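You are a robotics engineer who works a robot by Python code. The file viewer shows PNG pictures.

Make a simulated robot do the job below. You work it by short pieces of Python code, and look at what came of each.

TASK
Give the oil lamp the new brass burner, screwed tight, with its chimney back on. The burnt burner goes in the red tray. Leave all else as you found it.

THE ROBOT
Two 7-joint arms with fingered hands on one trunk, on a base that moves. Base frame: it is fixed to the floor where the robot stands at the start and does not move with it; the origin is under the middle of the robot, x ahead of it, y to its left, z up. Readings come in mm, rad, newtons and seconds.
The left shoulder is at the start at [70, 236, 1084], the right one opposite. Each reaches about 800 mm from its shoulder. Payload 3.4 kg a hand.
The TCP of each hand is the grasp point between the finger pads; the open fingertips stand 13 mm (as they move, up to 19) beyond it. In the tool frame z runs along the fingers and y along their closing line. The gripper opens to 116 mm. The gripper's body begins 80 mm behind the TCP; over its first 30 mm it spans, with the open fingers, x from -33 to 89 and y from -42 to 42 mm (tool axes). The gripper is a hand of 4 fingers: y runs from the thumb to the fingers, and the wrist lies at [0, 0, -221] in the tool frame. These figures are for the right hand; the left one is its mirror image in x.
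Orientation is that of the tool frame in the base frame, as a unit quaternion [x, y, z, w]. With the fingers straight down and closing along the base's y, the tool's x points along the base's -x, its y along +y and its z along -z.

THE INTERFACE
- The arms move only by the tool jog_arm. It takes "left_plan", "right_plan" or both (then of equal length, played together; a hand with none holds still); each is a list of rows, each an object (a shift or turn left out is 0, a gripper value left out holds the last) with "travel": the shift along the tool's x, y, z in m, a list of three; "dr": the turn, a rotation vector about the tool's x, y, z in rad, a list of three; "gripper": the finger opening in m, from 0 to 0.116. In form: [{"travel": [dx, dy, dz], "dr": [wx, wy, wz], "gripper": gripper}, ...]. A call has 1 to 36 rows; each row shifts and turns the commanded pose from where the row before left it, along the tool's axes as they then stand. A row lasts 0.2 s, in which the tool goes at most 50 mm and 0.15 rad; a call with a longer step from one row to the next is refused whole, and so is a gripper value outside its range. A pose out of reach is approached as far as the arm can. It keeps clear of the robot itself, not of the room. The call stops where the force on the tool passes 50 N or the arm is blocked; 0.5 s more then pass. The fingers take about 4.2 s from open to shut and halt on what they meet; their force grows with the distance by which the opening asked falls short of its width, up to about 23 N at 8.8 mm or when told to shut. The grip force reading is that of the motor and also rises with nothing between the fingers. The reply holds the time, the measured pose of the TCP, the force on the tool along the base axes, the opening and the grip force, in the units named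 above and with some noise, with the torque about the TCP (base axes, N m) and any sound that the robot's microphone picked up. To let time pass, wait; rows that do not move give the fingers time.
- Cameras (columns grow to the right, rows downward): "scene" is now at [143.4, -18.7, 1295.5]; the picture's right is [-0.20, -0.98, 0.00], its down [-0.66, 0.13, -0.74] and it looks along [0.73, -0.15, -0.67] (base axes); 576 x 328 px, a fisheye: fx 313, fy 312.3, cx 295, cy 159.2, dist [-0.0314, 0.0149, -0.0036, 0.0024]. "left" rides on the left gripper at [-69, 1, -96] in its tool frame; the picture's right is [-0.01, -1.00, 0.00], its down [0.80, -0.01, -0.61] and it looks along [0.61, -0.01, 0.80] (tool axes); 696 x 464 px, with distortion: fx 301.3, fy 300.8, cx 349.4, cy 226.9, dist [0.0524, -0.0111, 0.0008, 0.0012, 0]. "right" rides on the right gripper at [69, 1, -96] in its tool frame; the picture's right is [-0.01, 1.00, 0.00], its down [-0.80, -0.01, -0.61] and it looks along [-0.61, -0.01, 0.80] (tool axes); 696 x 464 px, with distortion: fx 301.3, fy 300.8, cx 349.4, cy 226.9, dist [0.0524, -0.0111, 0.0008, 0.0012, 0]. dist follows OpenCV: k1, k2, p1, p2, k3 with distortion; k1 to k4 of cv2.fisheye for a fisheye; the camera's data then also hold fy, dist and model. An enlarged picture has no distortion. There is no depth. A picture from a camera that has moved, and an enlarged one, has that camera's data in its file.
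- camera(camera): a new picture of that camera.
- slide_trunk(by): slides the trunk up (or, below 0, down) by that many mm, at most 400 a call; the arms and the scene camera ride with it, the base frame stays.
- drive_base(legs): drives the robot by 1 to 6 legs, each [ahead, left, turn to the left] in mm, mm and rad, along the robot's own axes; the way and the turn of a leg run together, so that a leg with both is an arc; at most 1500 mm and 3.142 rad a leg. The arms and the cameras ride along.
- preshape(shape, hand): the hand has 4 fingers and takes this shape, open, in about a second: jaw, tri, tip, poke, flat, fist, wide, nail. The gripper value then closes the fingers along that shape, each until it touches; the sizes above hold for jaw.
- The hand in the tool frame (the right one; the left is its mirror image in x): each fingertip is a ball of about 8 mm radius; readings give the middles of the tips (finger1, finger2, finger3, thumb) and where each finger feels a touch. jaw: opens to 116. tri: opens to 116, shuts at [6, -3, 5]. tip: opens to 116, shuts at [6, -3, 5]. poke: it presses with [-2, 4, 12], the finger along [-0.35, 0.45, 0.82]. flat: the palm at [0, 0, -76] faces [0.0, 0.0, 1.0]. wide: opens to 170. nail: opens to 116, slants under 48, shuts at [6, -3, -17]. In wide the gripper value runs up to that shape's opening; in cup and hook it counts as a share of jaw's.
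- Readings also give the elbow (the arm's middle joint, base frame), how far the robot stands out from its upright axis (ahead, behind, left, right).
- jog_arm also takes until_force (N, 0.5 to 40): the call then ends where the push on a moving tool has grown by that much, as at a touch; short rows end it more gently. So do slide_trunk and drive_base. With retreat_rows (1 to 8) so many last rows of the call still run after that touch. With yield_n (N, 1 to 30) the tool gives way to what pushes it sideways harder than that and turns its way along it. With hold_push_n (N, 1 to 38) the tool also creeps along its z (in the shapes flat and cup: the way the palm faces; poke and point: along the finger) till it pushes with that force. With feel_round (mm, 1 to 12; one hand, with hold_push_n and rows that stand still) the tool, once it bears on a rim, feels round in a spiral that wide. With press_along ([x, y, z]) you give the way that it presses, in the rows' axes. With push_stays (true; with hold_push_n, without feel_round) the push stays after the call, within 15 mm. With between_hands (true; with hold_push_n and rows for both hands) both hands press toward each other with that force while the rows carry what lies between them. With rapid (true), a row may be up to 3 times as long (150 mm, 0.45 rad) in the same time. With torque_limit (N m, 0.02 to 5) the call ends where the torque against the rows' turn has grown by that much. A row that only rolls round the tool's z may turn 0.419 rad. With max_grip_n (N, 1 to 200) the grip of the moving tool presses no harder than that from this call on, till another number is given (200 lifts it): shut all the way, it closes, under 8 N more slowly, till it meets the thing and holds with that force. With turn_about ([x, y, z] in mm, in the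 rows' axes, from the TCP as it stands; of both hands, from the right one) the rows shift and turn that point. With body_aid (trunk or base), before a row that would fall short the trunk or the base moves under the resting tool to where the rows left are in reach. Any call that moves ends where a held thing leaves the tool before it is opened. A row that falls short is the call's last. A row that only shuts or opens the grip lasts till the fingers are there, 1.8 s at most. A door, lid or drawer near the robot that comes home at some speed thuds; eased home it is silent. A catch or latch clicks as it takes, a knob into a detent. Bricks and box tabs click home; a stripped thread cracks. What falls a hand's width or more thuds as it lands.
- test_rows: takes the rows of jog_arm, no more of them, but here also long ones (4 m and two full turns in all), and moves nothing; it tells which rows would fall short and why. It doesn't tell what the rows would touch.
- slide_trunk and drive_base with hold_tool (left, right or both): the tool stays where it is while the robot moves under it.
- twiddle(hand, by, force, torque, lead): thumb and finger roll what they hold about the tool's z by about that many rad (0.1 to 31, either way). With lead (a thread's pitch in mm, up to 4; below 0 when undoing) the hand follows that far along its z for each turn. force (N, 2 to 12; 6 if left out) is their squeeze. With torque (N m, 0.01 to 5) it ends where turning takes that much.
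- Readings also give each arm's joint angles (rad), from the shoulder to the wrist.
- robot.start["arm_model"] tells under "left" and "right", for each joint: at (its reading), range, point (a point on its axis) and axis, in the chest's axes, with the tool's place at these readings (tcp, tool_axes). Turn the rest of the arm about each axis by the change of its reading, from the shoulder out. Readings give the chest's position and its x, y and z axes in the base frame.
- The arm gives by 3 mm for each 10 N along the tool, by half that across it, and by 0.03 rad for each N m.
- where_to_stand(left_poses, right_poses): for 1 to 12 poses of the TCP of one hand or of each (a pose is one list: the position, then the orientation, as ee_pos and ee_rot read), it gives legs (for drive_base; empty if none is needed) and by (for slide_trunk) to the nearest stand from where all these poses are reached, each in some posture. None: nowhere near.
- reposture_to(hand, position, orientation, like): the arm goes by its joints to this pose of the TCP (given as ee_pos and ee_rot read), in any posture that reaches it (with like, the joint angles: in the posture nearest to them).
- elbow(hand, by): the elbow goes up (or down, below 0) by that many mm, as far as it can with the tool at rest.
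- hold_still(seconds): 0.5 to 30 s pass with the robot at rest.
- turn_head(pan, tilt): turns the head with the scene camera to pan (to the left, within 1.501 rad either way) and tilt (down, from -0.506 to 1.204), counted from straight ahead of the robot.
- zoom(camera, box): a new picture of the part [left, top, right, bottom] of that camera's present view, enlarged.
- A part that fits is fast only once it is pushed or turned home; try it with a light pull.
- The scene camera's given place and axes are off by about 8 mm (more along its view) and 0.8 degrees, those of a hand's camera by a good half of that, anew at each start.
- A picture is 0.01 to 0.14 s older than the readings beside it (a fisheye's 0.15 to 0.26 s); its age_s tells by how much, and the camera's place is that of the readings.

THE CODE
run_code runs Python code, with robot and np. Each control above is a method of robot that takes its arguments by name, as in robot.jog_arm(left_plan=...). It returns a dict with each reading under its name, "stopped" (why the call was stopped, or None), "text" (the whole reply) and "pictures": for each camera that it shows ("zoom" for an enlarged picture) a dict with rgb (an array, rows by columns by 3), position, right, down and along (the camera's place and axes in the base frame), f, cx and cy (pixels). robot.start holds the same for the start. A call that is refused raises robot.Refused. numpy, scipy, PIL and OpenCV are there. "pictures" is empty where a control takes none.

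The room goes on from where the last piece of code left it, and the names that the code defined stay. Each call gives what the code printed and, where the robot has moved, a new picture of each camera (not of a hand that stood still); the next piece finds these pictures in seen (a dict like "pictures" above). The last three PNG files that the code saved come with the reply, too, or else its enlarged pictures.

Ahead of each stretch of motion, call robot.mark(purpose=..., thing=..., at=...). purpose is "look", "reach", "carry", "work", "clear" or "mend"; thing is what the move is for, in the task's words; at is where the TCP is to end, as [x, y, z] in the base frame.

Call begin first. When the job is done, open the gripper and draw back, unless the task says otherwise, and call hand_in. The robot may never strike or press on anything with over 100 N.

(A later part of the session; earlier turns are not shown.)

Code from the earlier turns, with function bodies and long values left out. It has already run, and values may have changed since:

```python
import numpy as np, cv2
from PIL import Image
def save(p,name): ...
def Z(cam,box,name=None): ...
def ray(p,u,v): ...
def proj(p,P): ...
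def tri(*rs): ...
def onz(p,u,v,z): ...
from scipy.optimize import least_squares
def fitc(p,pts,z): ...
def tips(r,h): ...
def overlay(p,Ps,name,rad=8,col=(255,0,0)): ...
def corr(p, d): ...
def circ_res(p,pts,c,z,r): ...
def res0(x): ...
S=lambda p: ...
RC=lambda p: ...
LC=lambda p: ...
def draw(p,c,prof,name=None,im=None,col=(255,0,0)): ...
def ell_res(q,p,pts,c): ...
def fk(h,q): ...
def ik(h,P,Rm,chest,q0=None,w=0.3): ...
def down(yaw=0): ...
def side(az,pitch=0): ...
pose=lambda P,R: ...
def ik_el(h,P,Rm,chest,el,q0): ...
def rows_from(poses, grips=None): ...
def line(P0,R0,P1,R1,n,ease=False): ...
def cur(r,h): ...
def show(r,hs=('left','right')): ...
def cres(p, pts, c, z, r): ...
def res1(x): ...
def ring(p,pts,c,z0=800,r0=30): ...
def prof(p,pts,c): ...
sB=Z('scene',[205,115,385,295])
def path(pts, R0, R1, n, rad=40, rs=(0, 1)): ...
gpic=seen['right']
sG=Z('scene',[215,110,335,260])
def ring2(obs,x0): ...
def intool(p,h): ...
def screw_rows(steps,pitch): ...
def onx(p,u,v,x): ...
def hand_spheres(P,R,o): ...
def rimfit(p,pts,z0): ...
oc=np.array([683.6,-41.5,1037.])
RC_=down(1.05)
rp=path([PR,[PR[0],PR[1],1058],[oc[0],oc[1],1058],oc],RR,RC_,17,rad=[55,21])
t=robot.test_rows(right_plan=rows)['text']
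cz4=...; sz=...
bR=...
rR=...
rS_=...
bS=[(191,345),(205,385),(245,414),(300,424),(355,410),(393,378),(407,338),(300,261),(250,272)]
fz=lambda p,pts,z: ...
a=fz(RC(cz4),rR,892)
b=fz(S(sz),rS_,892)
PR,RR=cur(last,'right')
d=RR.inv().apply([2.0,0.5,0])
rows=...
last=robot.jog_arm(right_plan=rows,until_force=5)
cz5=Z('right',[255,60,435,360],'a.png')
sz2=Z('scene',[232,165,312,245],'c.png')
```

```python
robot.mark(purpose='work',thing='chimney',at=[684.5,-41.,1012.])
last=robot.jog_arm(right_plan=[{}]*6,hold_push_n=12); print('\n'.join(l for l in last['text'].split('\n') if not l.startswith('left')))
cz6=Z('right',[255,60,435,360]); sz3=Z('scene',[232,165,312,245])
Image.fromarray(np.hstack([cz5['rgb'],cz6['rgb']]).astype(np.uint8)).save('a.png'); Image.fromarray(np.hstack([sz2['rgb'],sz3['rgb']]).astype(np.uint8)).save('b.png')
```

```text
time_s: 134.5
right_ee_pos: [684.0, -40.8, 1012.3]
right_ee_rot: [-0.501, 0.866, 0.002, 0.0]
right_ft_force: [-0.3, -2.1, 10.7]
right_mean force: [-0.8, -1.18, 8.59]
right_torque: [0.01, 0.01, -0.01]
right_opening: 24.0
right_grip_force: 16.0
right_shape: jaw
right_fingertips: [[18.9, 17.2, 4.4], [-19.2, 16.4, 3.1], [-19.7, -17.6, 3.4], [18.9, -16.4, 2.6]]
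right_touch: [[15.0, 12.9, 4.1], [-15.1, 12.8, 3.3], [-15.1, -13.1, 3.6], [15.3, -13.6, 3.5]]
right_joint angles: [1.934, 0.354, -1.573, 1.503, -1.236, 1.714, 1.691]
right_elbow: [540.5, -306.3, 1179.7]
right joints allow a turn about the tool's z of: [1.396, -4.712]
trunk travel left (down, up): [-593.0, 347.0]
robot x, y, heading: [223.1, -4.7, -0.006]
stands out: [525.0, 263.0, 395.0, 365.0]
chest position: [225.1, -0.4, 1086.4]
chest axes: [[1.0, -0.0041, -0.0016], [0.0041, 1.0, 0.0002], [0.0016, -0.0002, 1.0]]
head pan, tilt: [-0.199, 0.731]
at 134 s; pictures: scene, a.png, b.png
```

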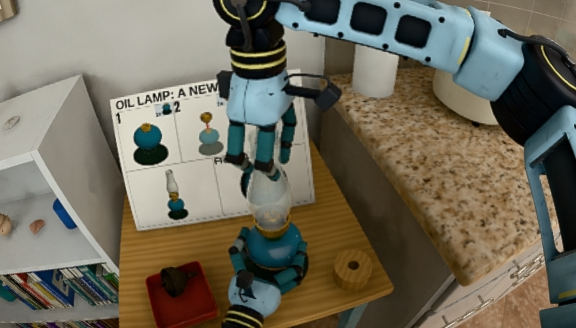

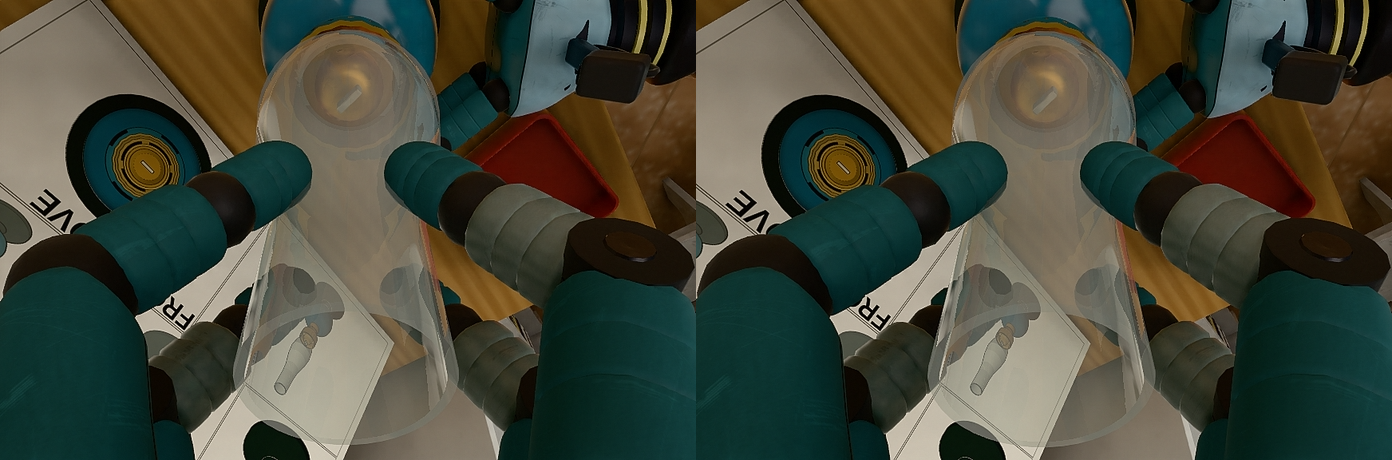

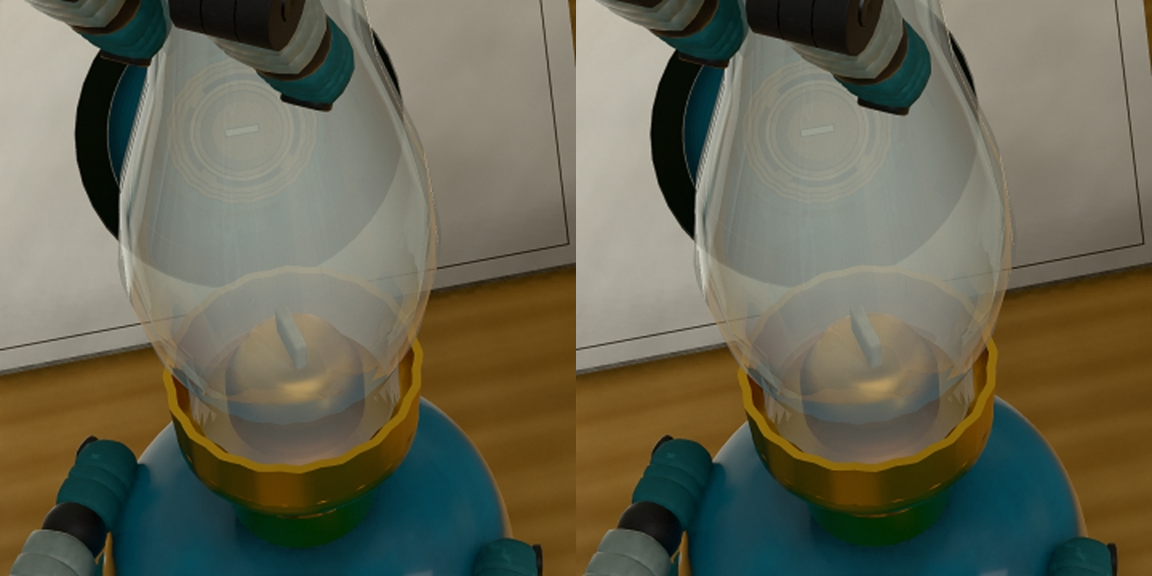

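```python
robot.mark(purpose='work',thing='chimney',at=[684.5,-41.,1014.])
last=robot.jog_arm(right_plan=[{'travel':[0,0,-t_]} for t_ in (0.0015,0.0015,0.0008,0.0006)]+[{}]*4); print('\n'.join(l for l in last['text'].split('\n') if l.startswith(('right_ee','right_mean','right_ft','left_mean','stop','sound','heard'))))
cz7=Z('right',[255,60,435,360]); sz4=Z('scene',[232,165,312,245])
Image.fromarray(np.hstack([cz6['rgb'],cz7['rgb']]).astype(np.uint8)).save('a.png'); Image.fromarray(np.hstack([sz3['rgb'],sz4['rgb']]).astype(np.uint8)).save('b.png')
```

```text
left_mean force: [0.49, -0.5, -0.02]
right_ee_pos: [684.4, -40.7, 1012.7]
right_ee_rot: [-0.501, 0.866, 0.002, -0.001]
right_ft_force: [-0.2, 0.2, 2.8]
right_mean force: [-0.46, -0.42, 2.09]
at 137 s; pictures: scene, a.png, b.png
```

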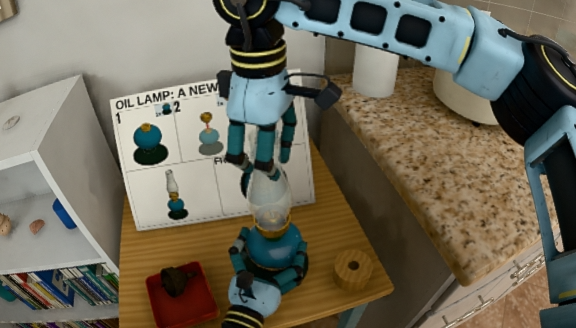

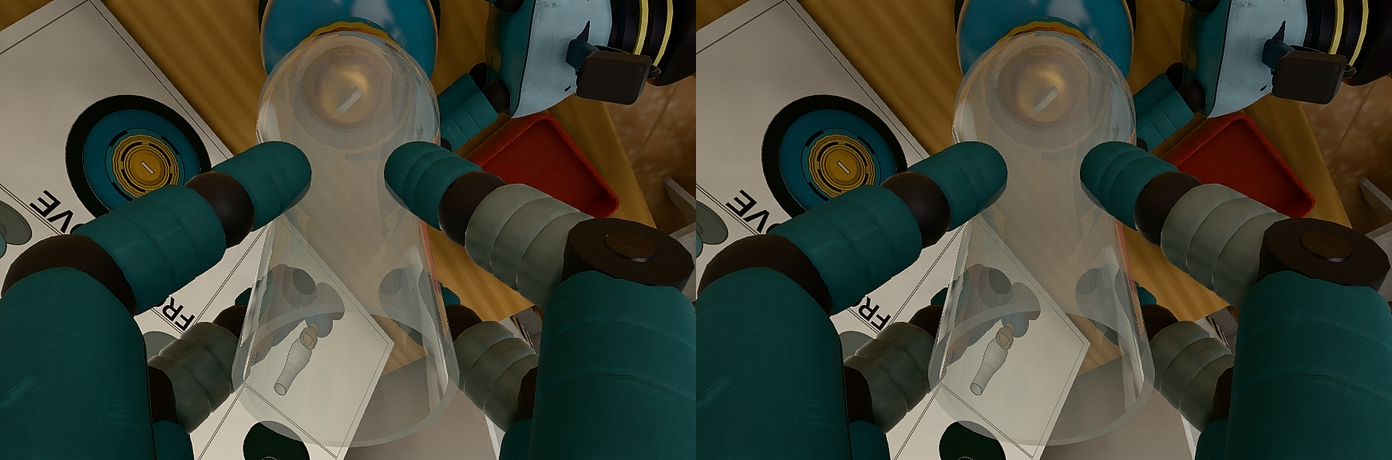

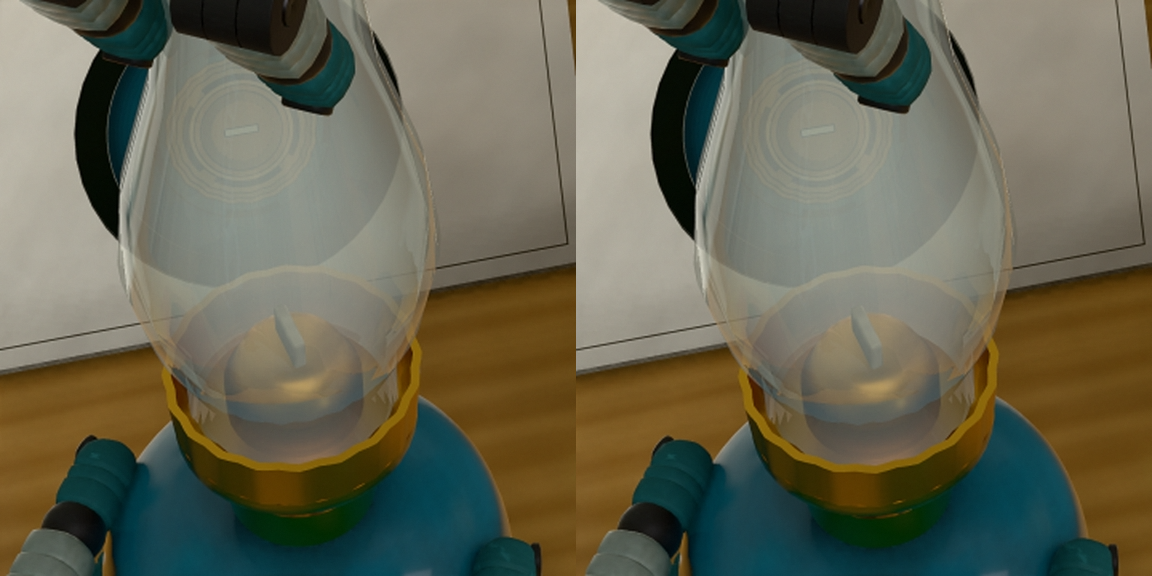

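```python
last=robot.jog_arm(right_plan=[{'travel':[0,0,-t_]} for t_ in (0.001,0.0007,0.0006)]+[{}]*4); print('\n'.join(l for l in last['text'].split('\n') if l.startswith(('right_ee','right_mean','right_ft','left_mean','stop','sound','heard'))))
cz8=Z('right',[255,60,435,360]); sz5=Z('scene',[232,165,312,245])
Image.fromarray(np.hstack([cz7['rgb'],cz8['rgb']]).astype(np.uint8)).save('a.png'); Image.fromarray(np.hstack([sz4['rgb'],sz5['rgb']]).astype(np.uint8)).save('b.png')
```

```text
left_mean force: [-0.2, -0.53, -0.42]
right_ee_pos: [685.1, -40.4, 1012.9]
right_ee_rot: [-0.501, 0.866, 0.001, -0.002]
right_ft_force: [0.7, -0.5, -1.8]
right_mean force: [0.0, -0.04, -1.09]
at 139 s; pictures: scene, a.png, b.png
```

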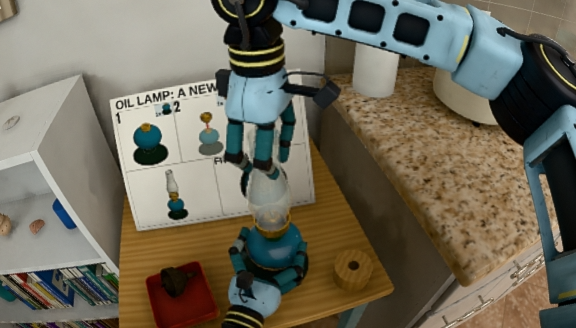

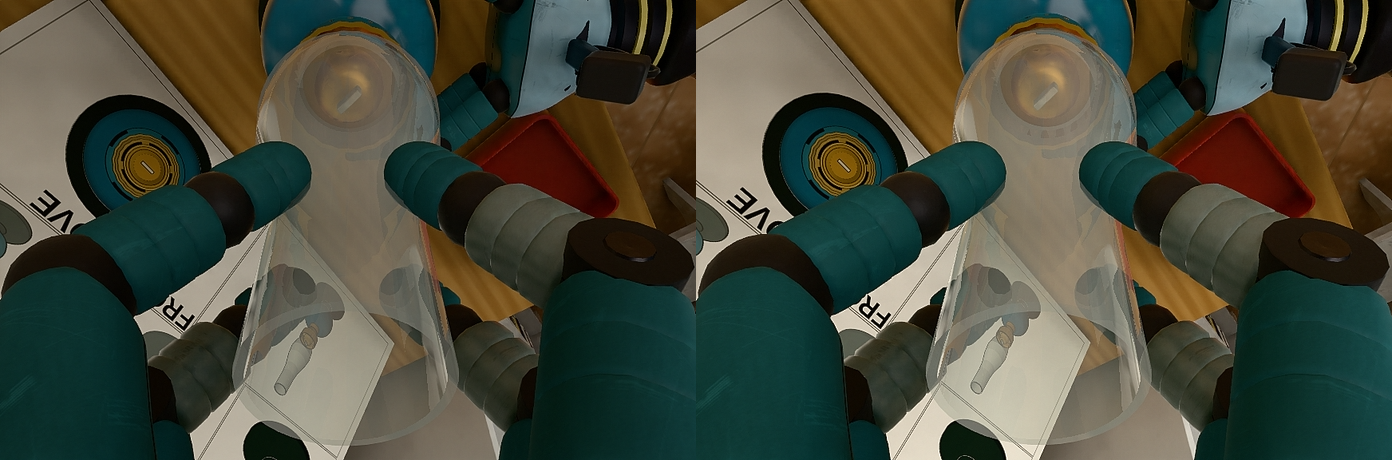

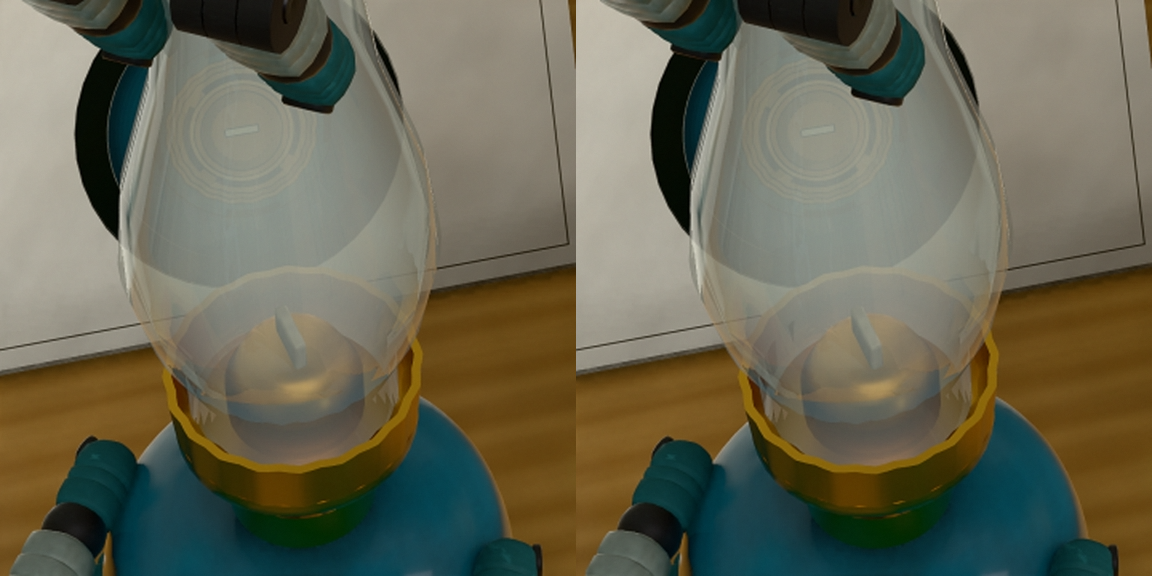

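```python
sNow=Z('scene',[215,110,335,260])
Image.fromarray((255*(np.hstack([sG['rgb'],sNow['rgb']])/255.)**0.8).astype(np.uint8)).save('a.png')
now=robot.camera(camera='right')['pictures']['right']
A=np.hstack([gpic['rgb'][40:360,250:450],now['rgb'][40:360,250:450]]).astype(np.uint8)
Image.fromarray(A).resize((1200,960),Image.LANCZOS).save('b.png')
print(sG['position'],sNow['position'])
```

```text
[ 365.5  -19.1 1296.2] [ 365.9  -19.1 1297.3]
at 139 s; pictures: a.png, b.png
```

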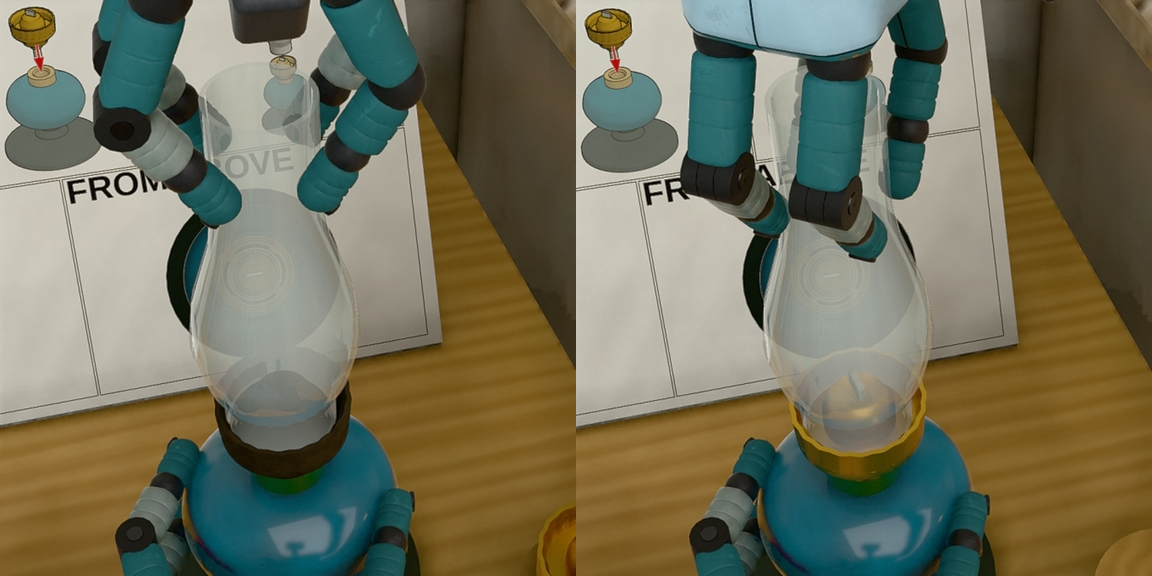

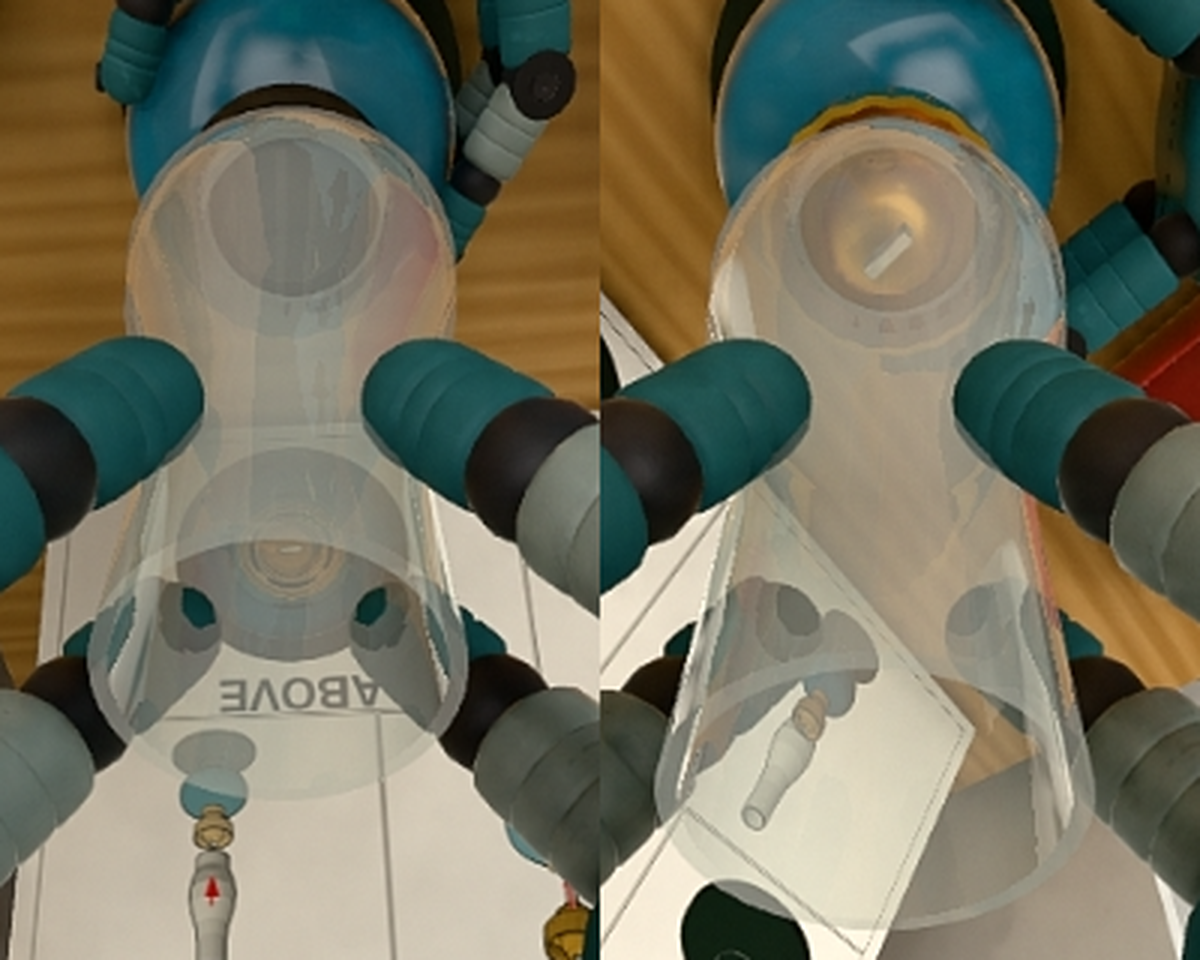

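```python
last=robot.jog_arm(right_plan=[{'travel':[0,0,-t_]} for t_ in (0.0007,0.0006)]+[{}]*5); print('\n'.join(l for l in last['text'].split('\n') if l.startswith(('right_ee','right_mean','right_ft','left_mean','stop','sound','heard'))))
cz9=Z('right',[255,60,435,360]); sz6=Z('scene',[232,165,312,245])
Image.fromarray(np.hstack([cz8['rgb'],cz9['rgb']]).astype(np.uint8)).save('a.png'); Image.fromarray(np.hstack([sz5['rgb'],sz6['rgb']]).astype(np.uint8)).save('b.png')
```

```text
left_mean force: [-0.11, -0.52, -0.28]
right_ee_pos: [685.1, -39.6, 1014.5]
right_ee_rot: [-0.501, 0.866, 0.002, -0.001]
right_ft_force: [-0.2, -0.1, -0.2]
right_mean force: [0.09, 0.0, -1.26]
at 141 s; pictures: scene, a.png, b.png
```

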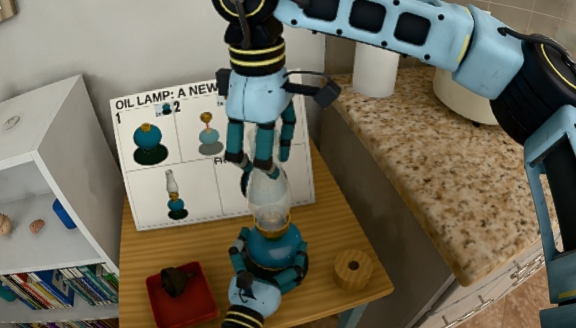

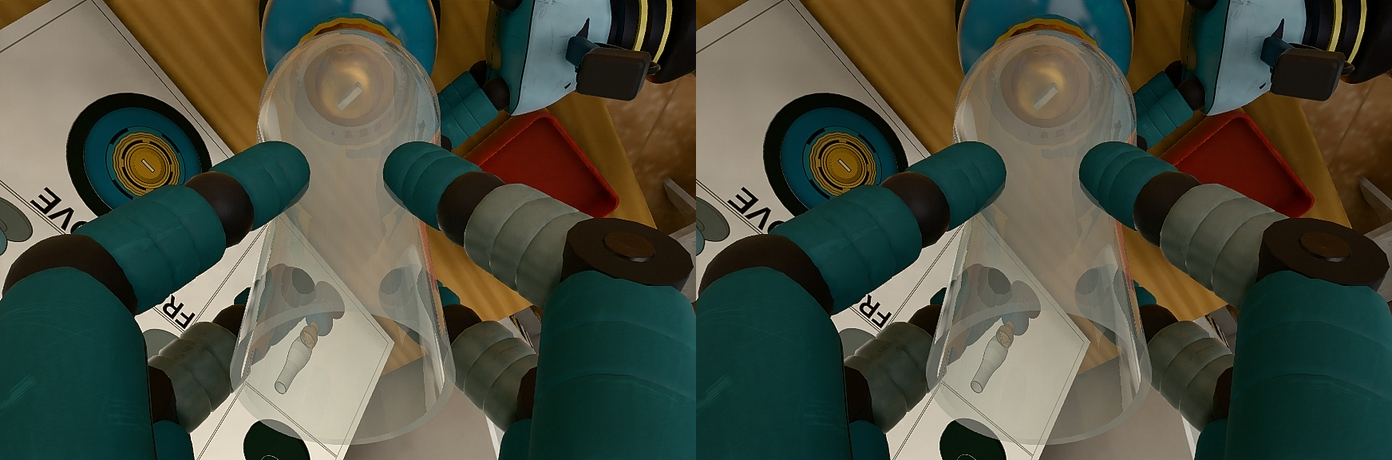

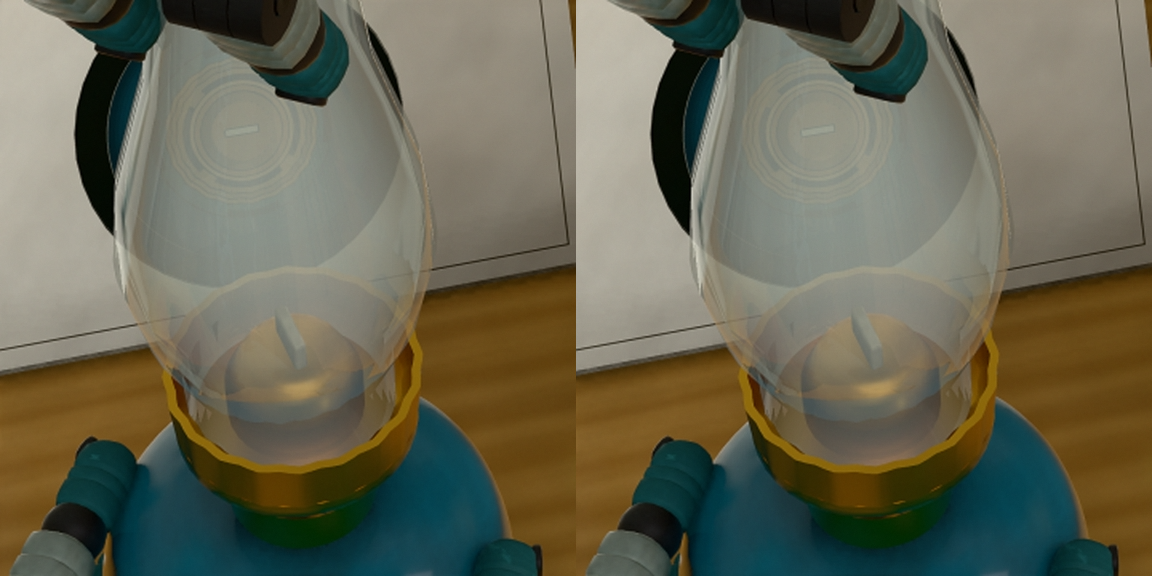

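```python
import os
print(sorted(os.listdir('.'))[:60])
def virt(p,C,half=60,n=720):
    # resample a picture on a plane through C that faces the camera
    o=np.array(p['position']); a=(C-o)/np.linalg.norm(C-o); r_=np.cross(a,[0,0,1]); r_/=np.linalg.norm(r_); d_=np.cross(a,r_)
    g=np.linspace(-half,half,n); U,V=np.meshgrid(g,g); uv=proj(p,C+U.reshape(-1,1)*r_+V.reshape(-1,1)*d_).reshape(n,n,2).astype(np.float32)
    return cv2.remap(np.asarray(p['rgb']).astype(np.uint8),uv[...,0],uv[...,1],cv2.INTER_CUBIC)
def enh(im):
    g=cv2.cvtColor(im,cv2.COLOR_RGB2LAB); g[...,0]=cv2.createCLAHE(4,(6,6)).apply(g[...,0]); return cv2.cvtColor(g,cv2.COLOR_LAB2RGB)
C=np.array([683.,-41.5,900])
Image.fromarray(np.hstack([enh(virt(S(sG),C,45,690)),enh(virt(S(sz3),C,45,690))])).save('a.png')
Image.fromarray(np.hstack([enh(virt(S(sB),C,45,690)),enh(virt(S(sz6),C,45,690))])).save('b.png')
```

```text
['.link', '.mark', '.new', '.shown', 'a.png', 'b.png', 'c.png', 'c2.png', 'card.png', 'f1.png', 'f2.png', 'f34.png', 'l1.png', 'l2.png', 'lamp.png', 'now.json', 'o1.png', 'o2.png', 'o3.png', 'pics', 'printed.txt', 'r.png', 'r1.png', 'r2.png', 'r3.png', 'z1.png', 'z2.png', 'z3.png', 'z4.png', 'z5.png', 'z6.png', 'z8.png', 'z9.png']
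at 141 s; pictures: a.png, b.png
```

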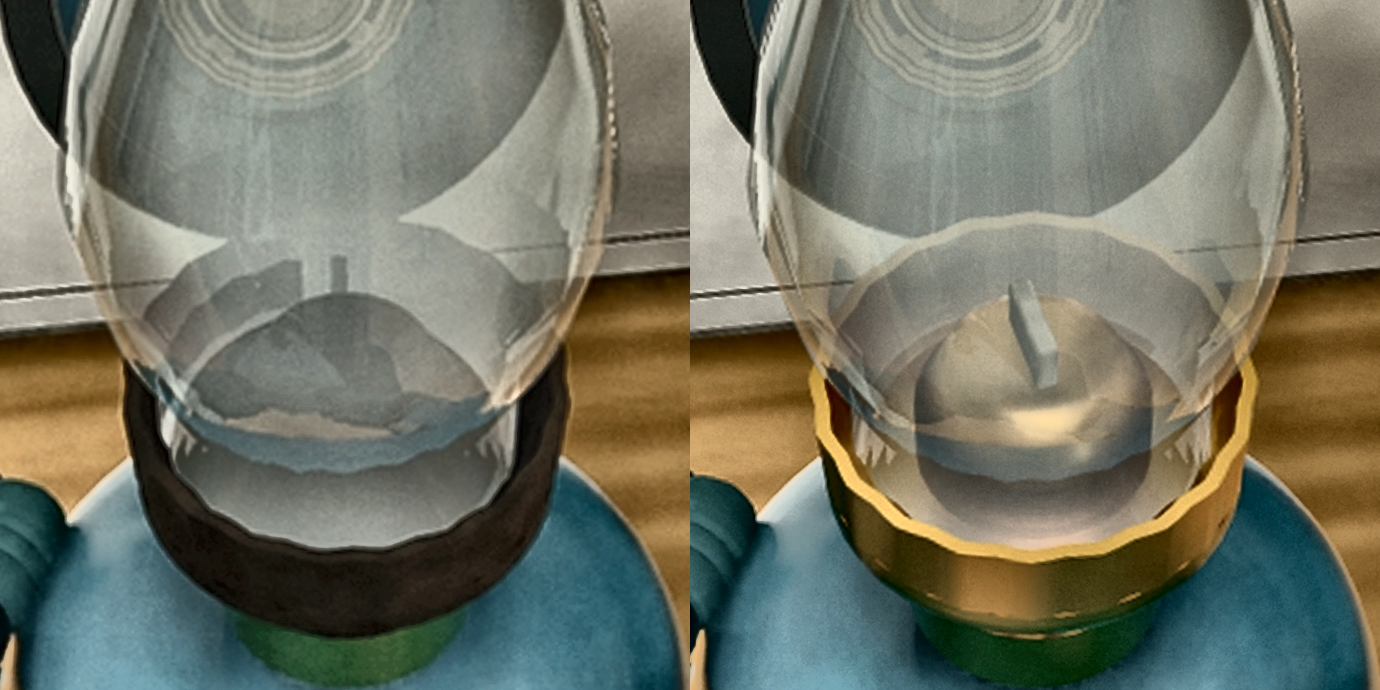

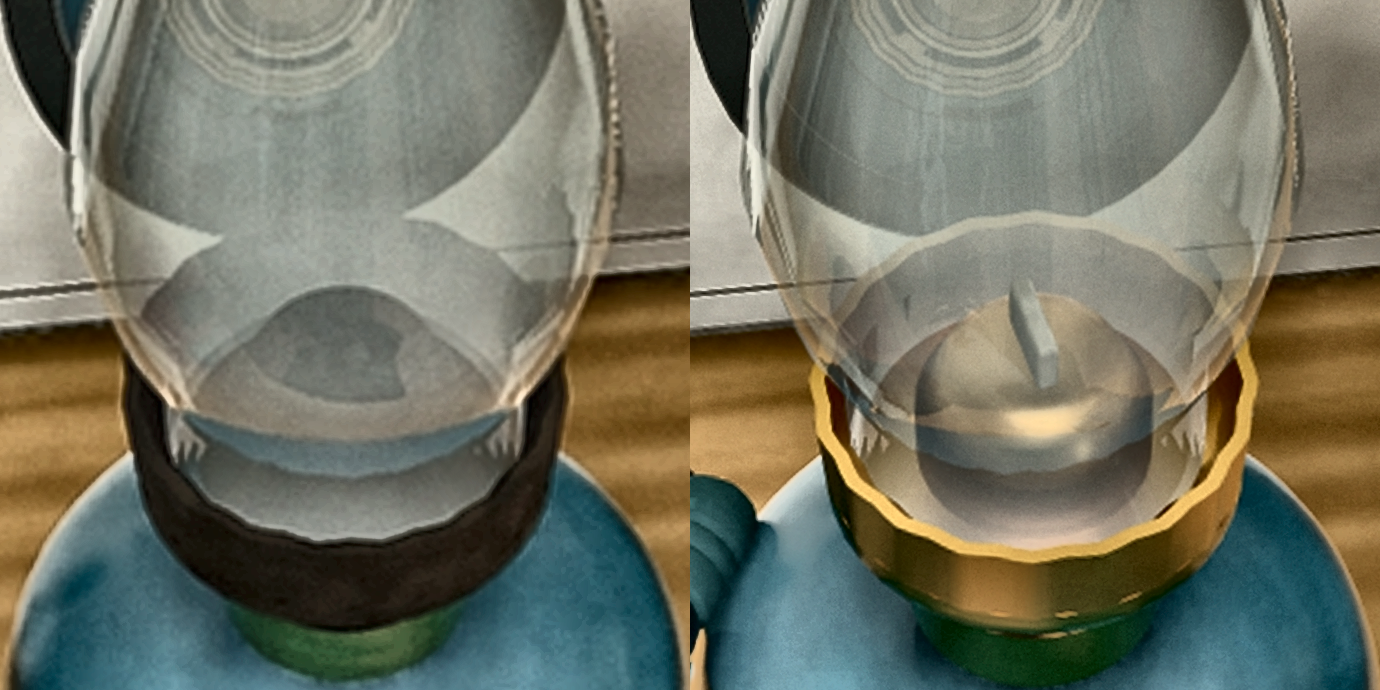

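```python
PR,RR=cur(last,'right')
robot.mark(purpose='work',thing='chimney',at=[float(v) for v in PR+[0,0,14]])
last=robot.jog_arm(right_plan=[{'travel':[0,0,-t_]} for t_ in (0.002,0.004,0.005,0.003)]+[{}]*6); print('\n'.join(l for l in last['text'].split('\n') if l.startswith(('right_ee','right_mean','right_ft','left_mean','stop','sound','heard'))))
cz4=Z('right',[290,60,405,170],'b.png'); sz=Z('scene',[232,165,312,245],'c.png'); cz10=Z('right',[255,60,435,360],'a.png')
```

```text
left_mean force: [-0.06, -0.45, -0.09]
right_ee_pos: [684.1, -39.7, 1027.0]
right_ee_rot: [-0.501, 0.866, 0.002, -0.001]
right_ft_force: [0.2, -0.8, -1.3]
right_mean force: [-0.08, -0.02, -1.2]
at 144 s; pictures: scene, right, b.png, c.png, a.png
```

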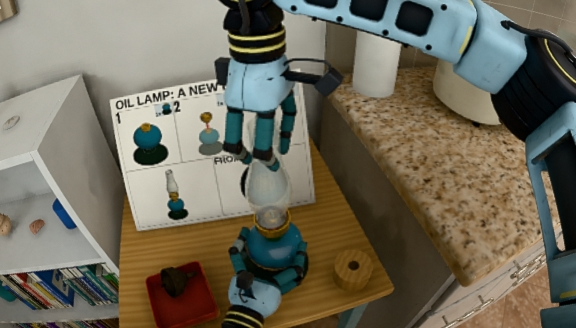

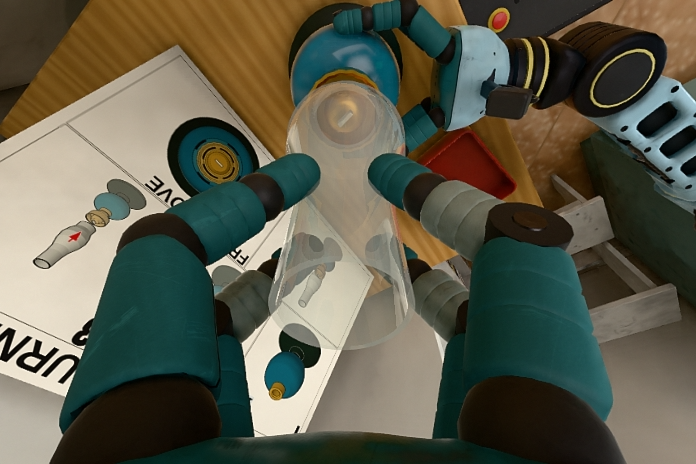

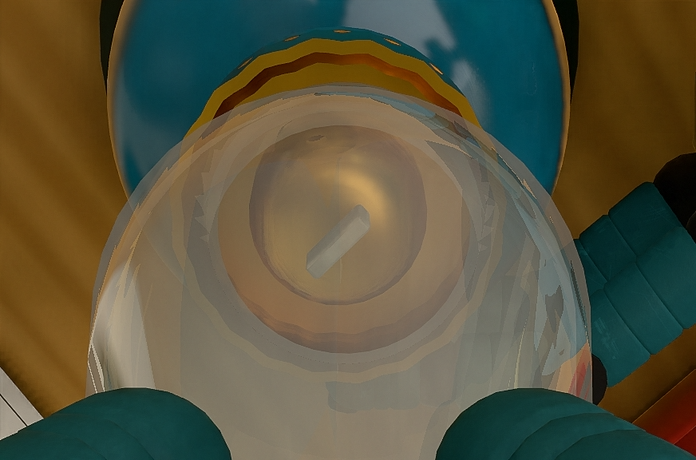

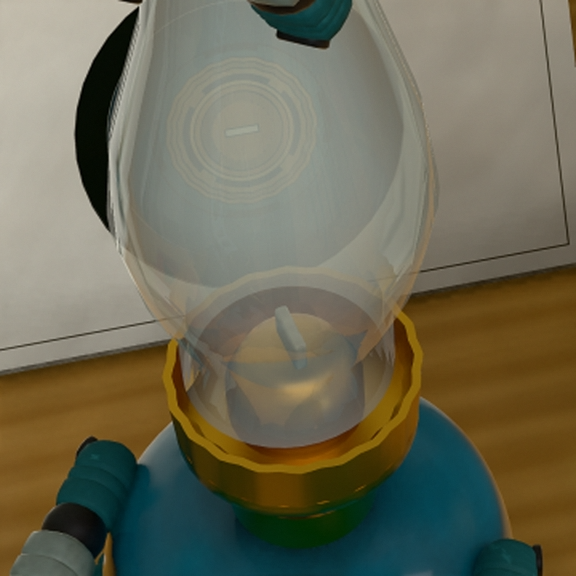

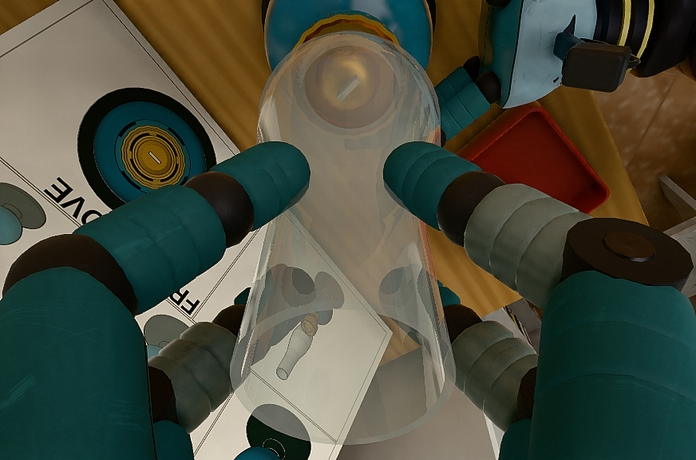

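```python
bR=[(217,238),(236,178),(284,139),(342,125),(404,140),(451,181),(469,238),(452,296),(406,337),(344,353),(282,338),(234,296)]
rR=[(172,213),(195,130),(248,68),(340,39),(432,66),(484,132),(507,215),(484,295),(432,358),(345,383),(252,362),(193,295)]
bS=[(184,368),(198,408),(238,437),(293,447),(348,433),(386,401),(400,361),(293,286),(243,297)]
a=fz(RC(cz4),rR,892); b=fz(S(sz),rS_,892); print(a,b)
for z in (893,895,897):
    a2=fz(RC(cz4),bR,z); b2=fz(S(sz),bS,z); print(z,'right',a2[:2]-a[:2],a2[2].round(1),'scene',b2[:2]-b[:2],b2[2].round(1))
top1=[(230,376),(248,337),(290,315),(341,309),(395,318),(435,342),(453,378),(438,413),(395,436),(341,443),(288,434),(245,409)]
ct=least_squares(lambda q:cres(intool(cz10,'right'),top1,q[:2],q[2],20.8),[0,0,-34]).x
cb=least_squares(lambda q:cres(intool(cz4,'right'),bR,q[:2],ct[2]+170,q[2]),[0,0,23]).x
PR,RR=cur(last,'right'); print(ct,cb,PR+RR.apply(ct),PR+RR.apply([cb[0],cb[1],ct[2]+170]),last['right_fingertips'])
```

```text
[680.51 -42.24  29.58] [683.03 -41.49  29.58]
893 right [1.08 3.09] 21.1 scene [0.11 0.18] 23.7
895 right [0.76 2.55] 20.9 scene [-1.47  0.31] 23.6
897 right [0.44 2.02] 20.8 scene [-3.06  0.43] 23.5
[ -3.94  -0.46 -39.21] [-1.11 -0.38 20.72] [ 686.61  -36.62 1066.21] [684.5  -38.61 896.21] [[19.5, 15.6, 4.3], [-19.2, 16.4, 3.1], [-18.8, -16.8, 2.3], [18.0, -17.1, 3.4]]
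at 144 s; pictures: none, as the robot has not moved
```

```python
d=RR.inv().apply([-0.3,-0.6,0])/1000
robot.mark(purpose='work',thing='chimney',at=[684.,-40.5,1012.])
last=robot.jog_arm(right_plan=[{'travel':[float(d[0]),float(d[1]),0.003]},{'travel':[0,0,0.003]}]+[{}]*11,hold_push_n=20); print('\n'.join(l for l in last['text'].split('\n') if not l.startswith('left')))
sz7=Z('scene',[232,165,312,245]); cz11=Z('right',[255,60,435,360],'b.png')
Image.fromarray(np.hstack([enh(virt(S(sB),C,45,690)),enh(virt(S(sz7),C,45,690))])).save('a.png')
```

```text
time_s: 147.0
right_ee_pos: [683.7, -40.2, 1010.4]
right_ee_rot: [-0.501, 0.866, 0.002, 0.001]
right_ft_force: [-1.9, -0.8, 19.0]
right_mean force: [-0.51, -0.72, 17.49]
right_torque: [0.04, 0.0, 0.05]
right_opening: 24.0
right_grip_force: 16.0
right_shape: jaw
right_fingertips: [[18.5, 16.1, 2.5], [-19.2, 16.4, 3.1], [-18.8, -16.8, 2.3], [19.2, -16.1, 3.0]]
right_touch: [[14.8, 13.5, 3.2], [-16.2, 12.9, 4.4], [-14.8, -13.4, 4.7], [16.2, -12.7, 3.2]]
right_joint angles: [1.93, 0.358, -1.569, 1.51, -1.239, 1.712, 1.693]
right_elbow: [538.8, -306.0, 1178.3]
right joints allow a turn about the tool's z of: [1.745, -4.712]
trunk travel left (down, up): [-592.0, 348.0]
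robot x, y, heading: [223.1, -4.7, -0.006]
stands out: [524.0, 263.0, 395.0, 366.0]
chest position: [224.4, -0.9, 1085.8]
chest axes: [[1.0, -0.0041, -0.0009], [0.0041, 1.0, 0.0], [0.0009, 0.0, 1.0]]
head pan, tilt: [-0.199, 0.731]
at 147 s; pictures: scene, right, b.png, a.png
```

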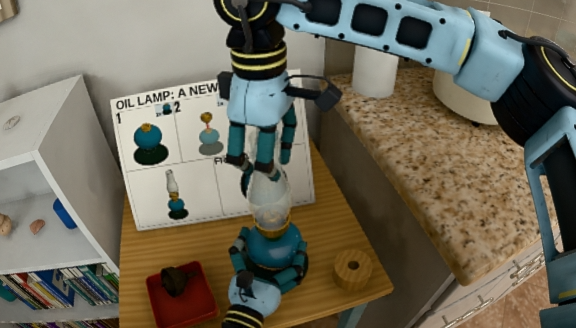

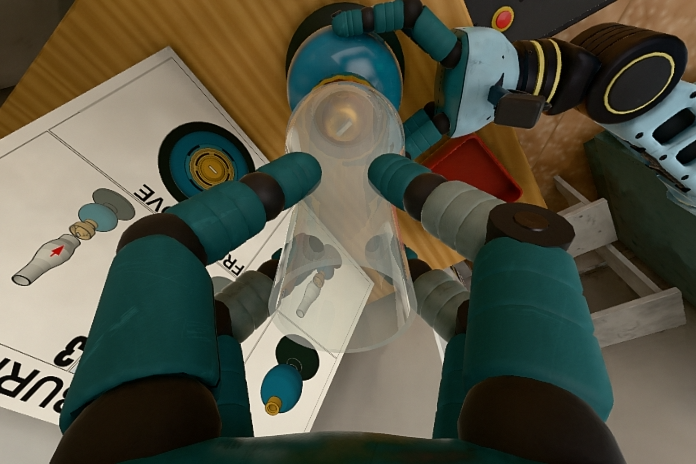

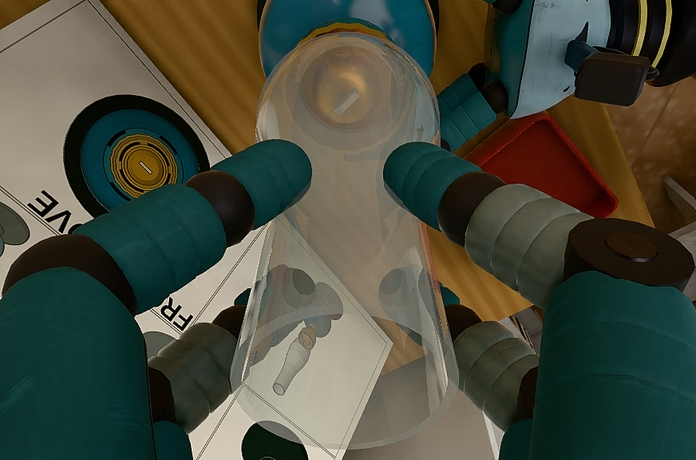

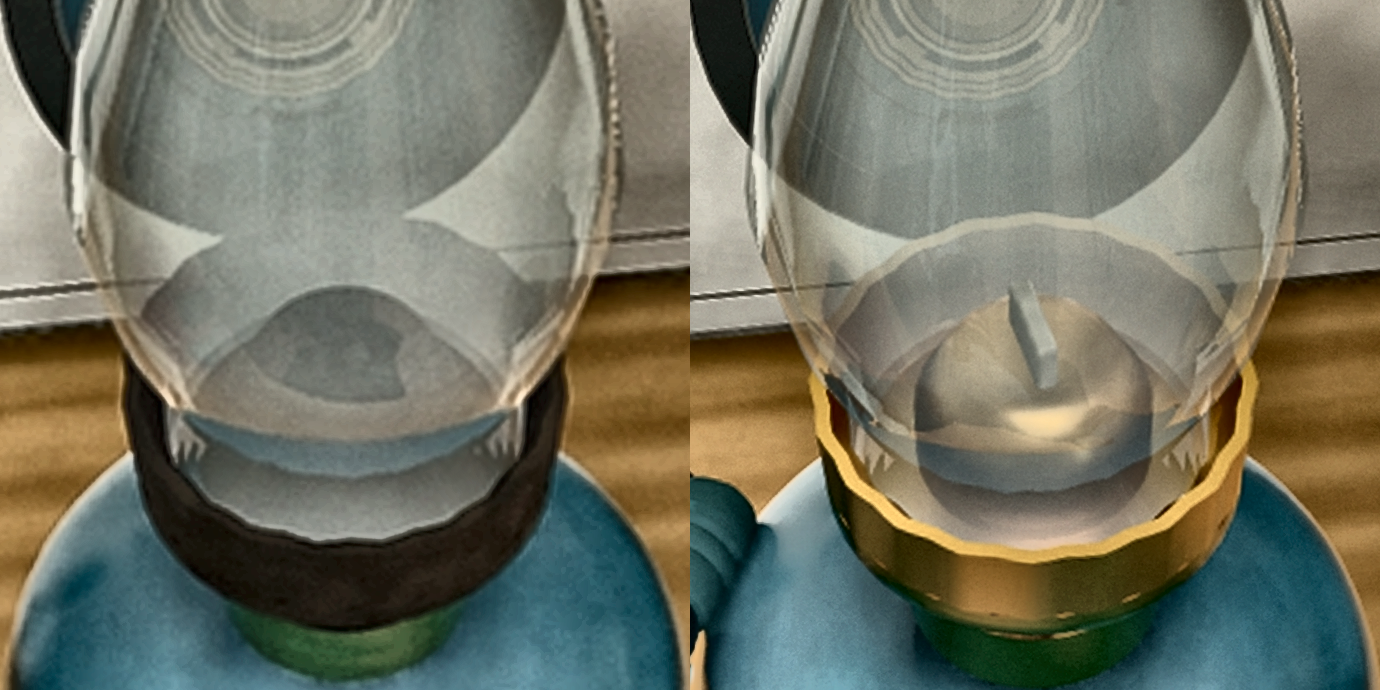

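```python
robot.mark(purpose='work',thing='chimney',at=[684.,-40.5,1012.])
last=robot.jog_arm(right_plan=[{'travel':[0,0,-t_]} for t_ in (0.003,0.003,0.002,0.0015,0.001,0.0007)]+[{}]*5); print('\n'.join(l for l in last['text'].split('\n') if l.startswith(('right_ee','right_mean','right_ft','left_mean','stop','sound','heard'))))
sz8=Z('scene',[232,165,312,245])
Image.fromarray(np.hstack([enh(virt(S(sz7),C,45,690)),enh(virt(S(sz8),C,45,690))])).save('a.png')
```

```text
left_mean force: [0.06, -0.32, 0.14]
right_ee_pos: [684.5, -41.9, 1012.5]
right_ee_rot: [-0.502, 0.865, 0.0, -0.003]
right_ft_force: [0.0, 0.4, -1.2]
right_mean force: [0.03, 0.14, -1.07]
at 150 s; pictures: scene, a.png
```

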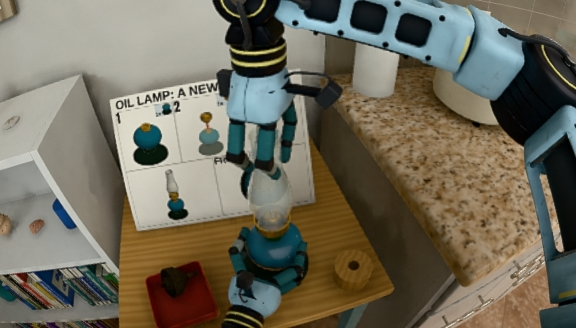

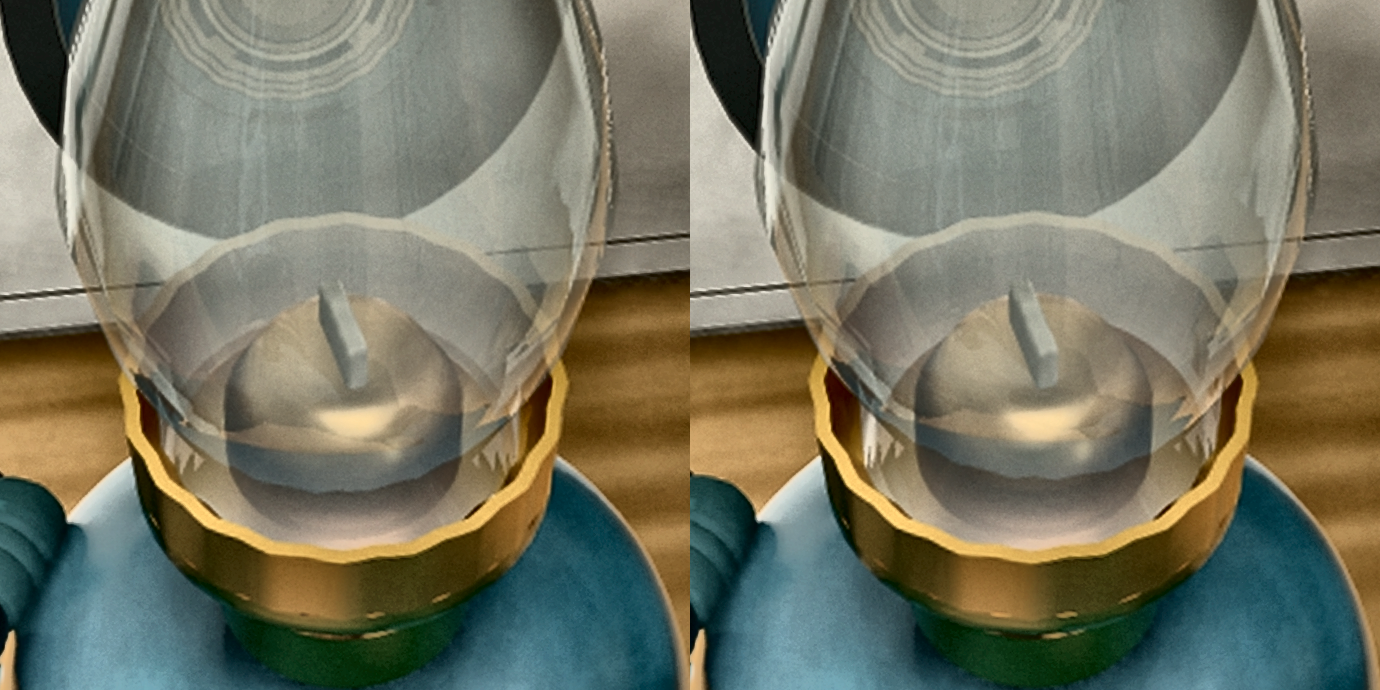

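```python
PR,RR=cur(last,'right'); d=RR.inv().apply([0,0.6,0])/1000
robot.mark(purpose='carry',thing='chimney',at=[684.,-41.,1011.])
last=robot.jog_arm(right_plan=[{'travel':[float(d[0]),float(d[1]),0.0005]}]+[{}]*3,hold_push_n=2); show(last,['right'])
robot.mark(purpose='clear',thing='chimney and oil lamp',at=[684.,-41.,1011.])
last=robot.jog_arm(right_plan=[{'gripper':g} for g in (0.030,0.042,0.060)],left_plan=[{'gripper':g} for g in (0.090,0.100,0.116)]); show(last)
sF=Z('scene',[205,115,385,295]); Image.fromarray(np.hstack([sB['rgb'],sF['rgb']]).astype(np.uint8)).save('a.png')
```

```text
stopped: None t 151.4
right pos [684.2, -42.1, 1011.7] rot [-0.502, 0.865, 0.0, -0.003] F [-0.7, 1.2, 1.3] T [0.0, -0.01, 0.02] open 23.9 grip 16.2 q [1.934, 0.351, -1.569, 1.501, -1.237, 1.723, 1.691]
stopped: None t 153.2
left pos [677.5, -39.6, 814.6] rot [0.164, 0.687, -0.165, 0.689] F [-0.3, 0.3, -0.6] T [0.03, 0.01, 0.01] open 114.9 grip 0.1 q [0.082, 0.428, -1.04, 1.95, 1.908, 0.618, -0.07]
right pos [684.1, -41.8, 1011.2] rot [-0.502, 0.865, 0.0, -0.003] F [0.4, -0.1, -1.3] T [0.02, -0.04, -0.02] open 59.4 grip 0.1 q [1.932, 0.351, -1.569, 1.501, -1.237, 1.721, 1.691]
at 153 s; pictures: scene, right, left, a.png
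```

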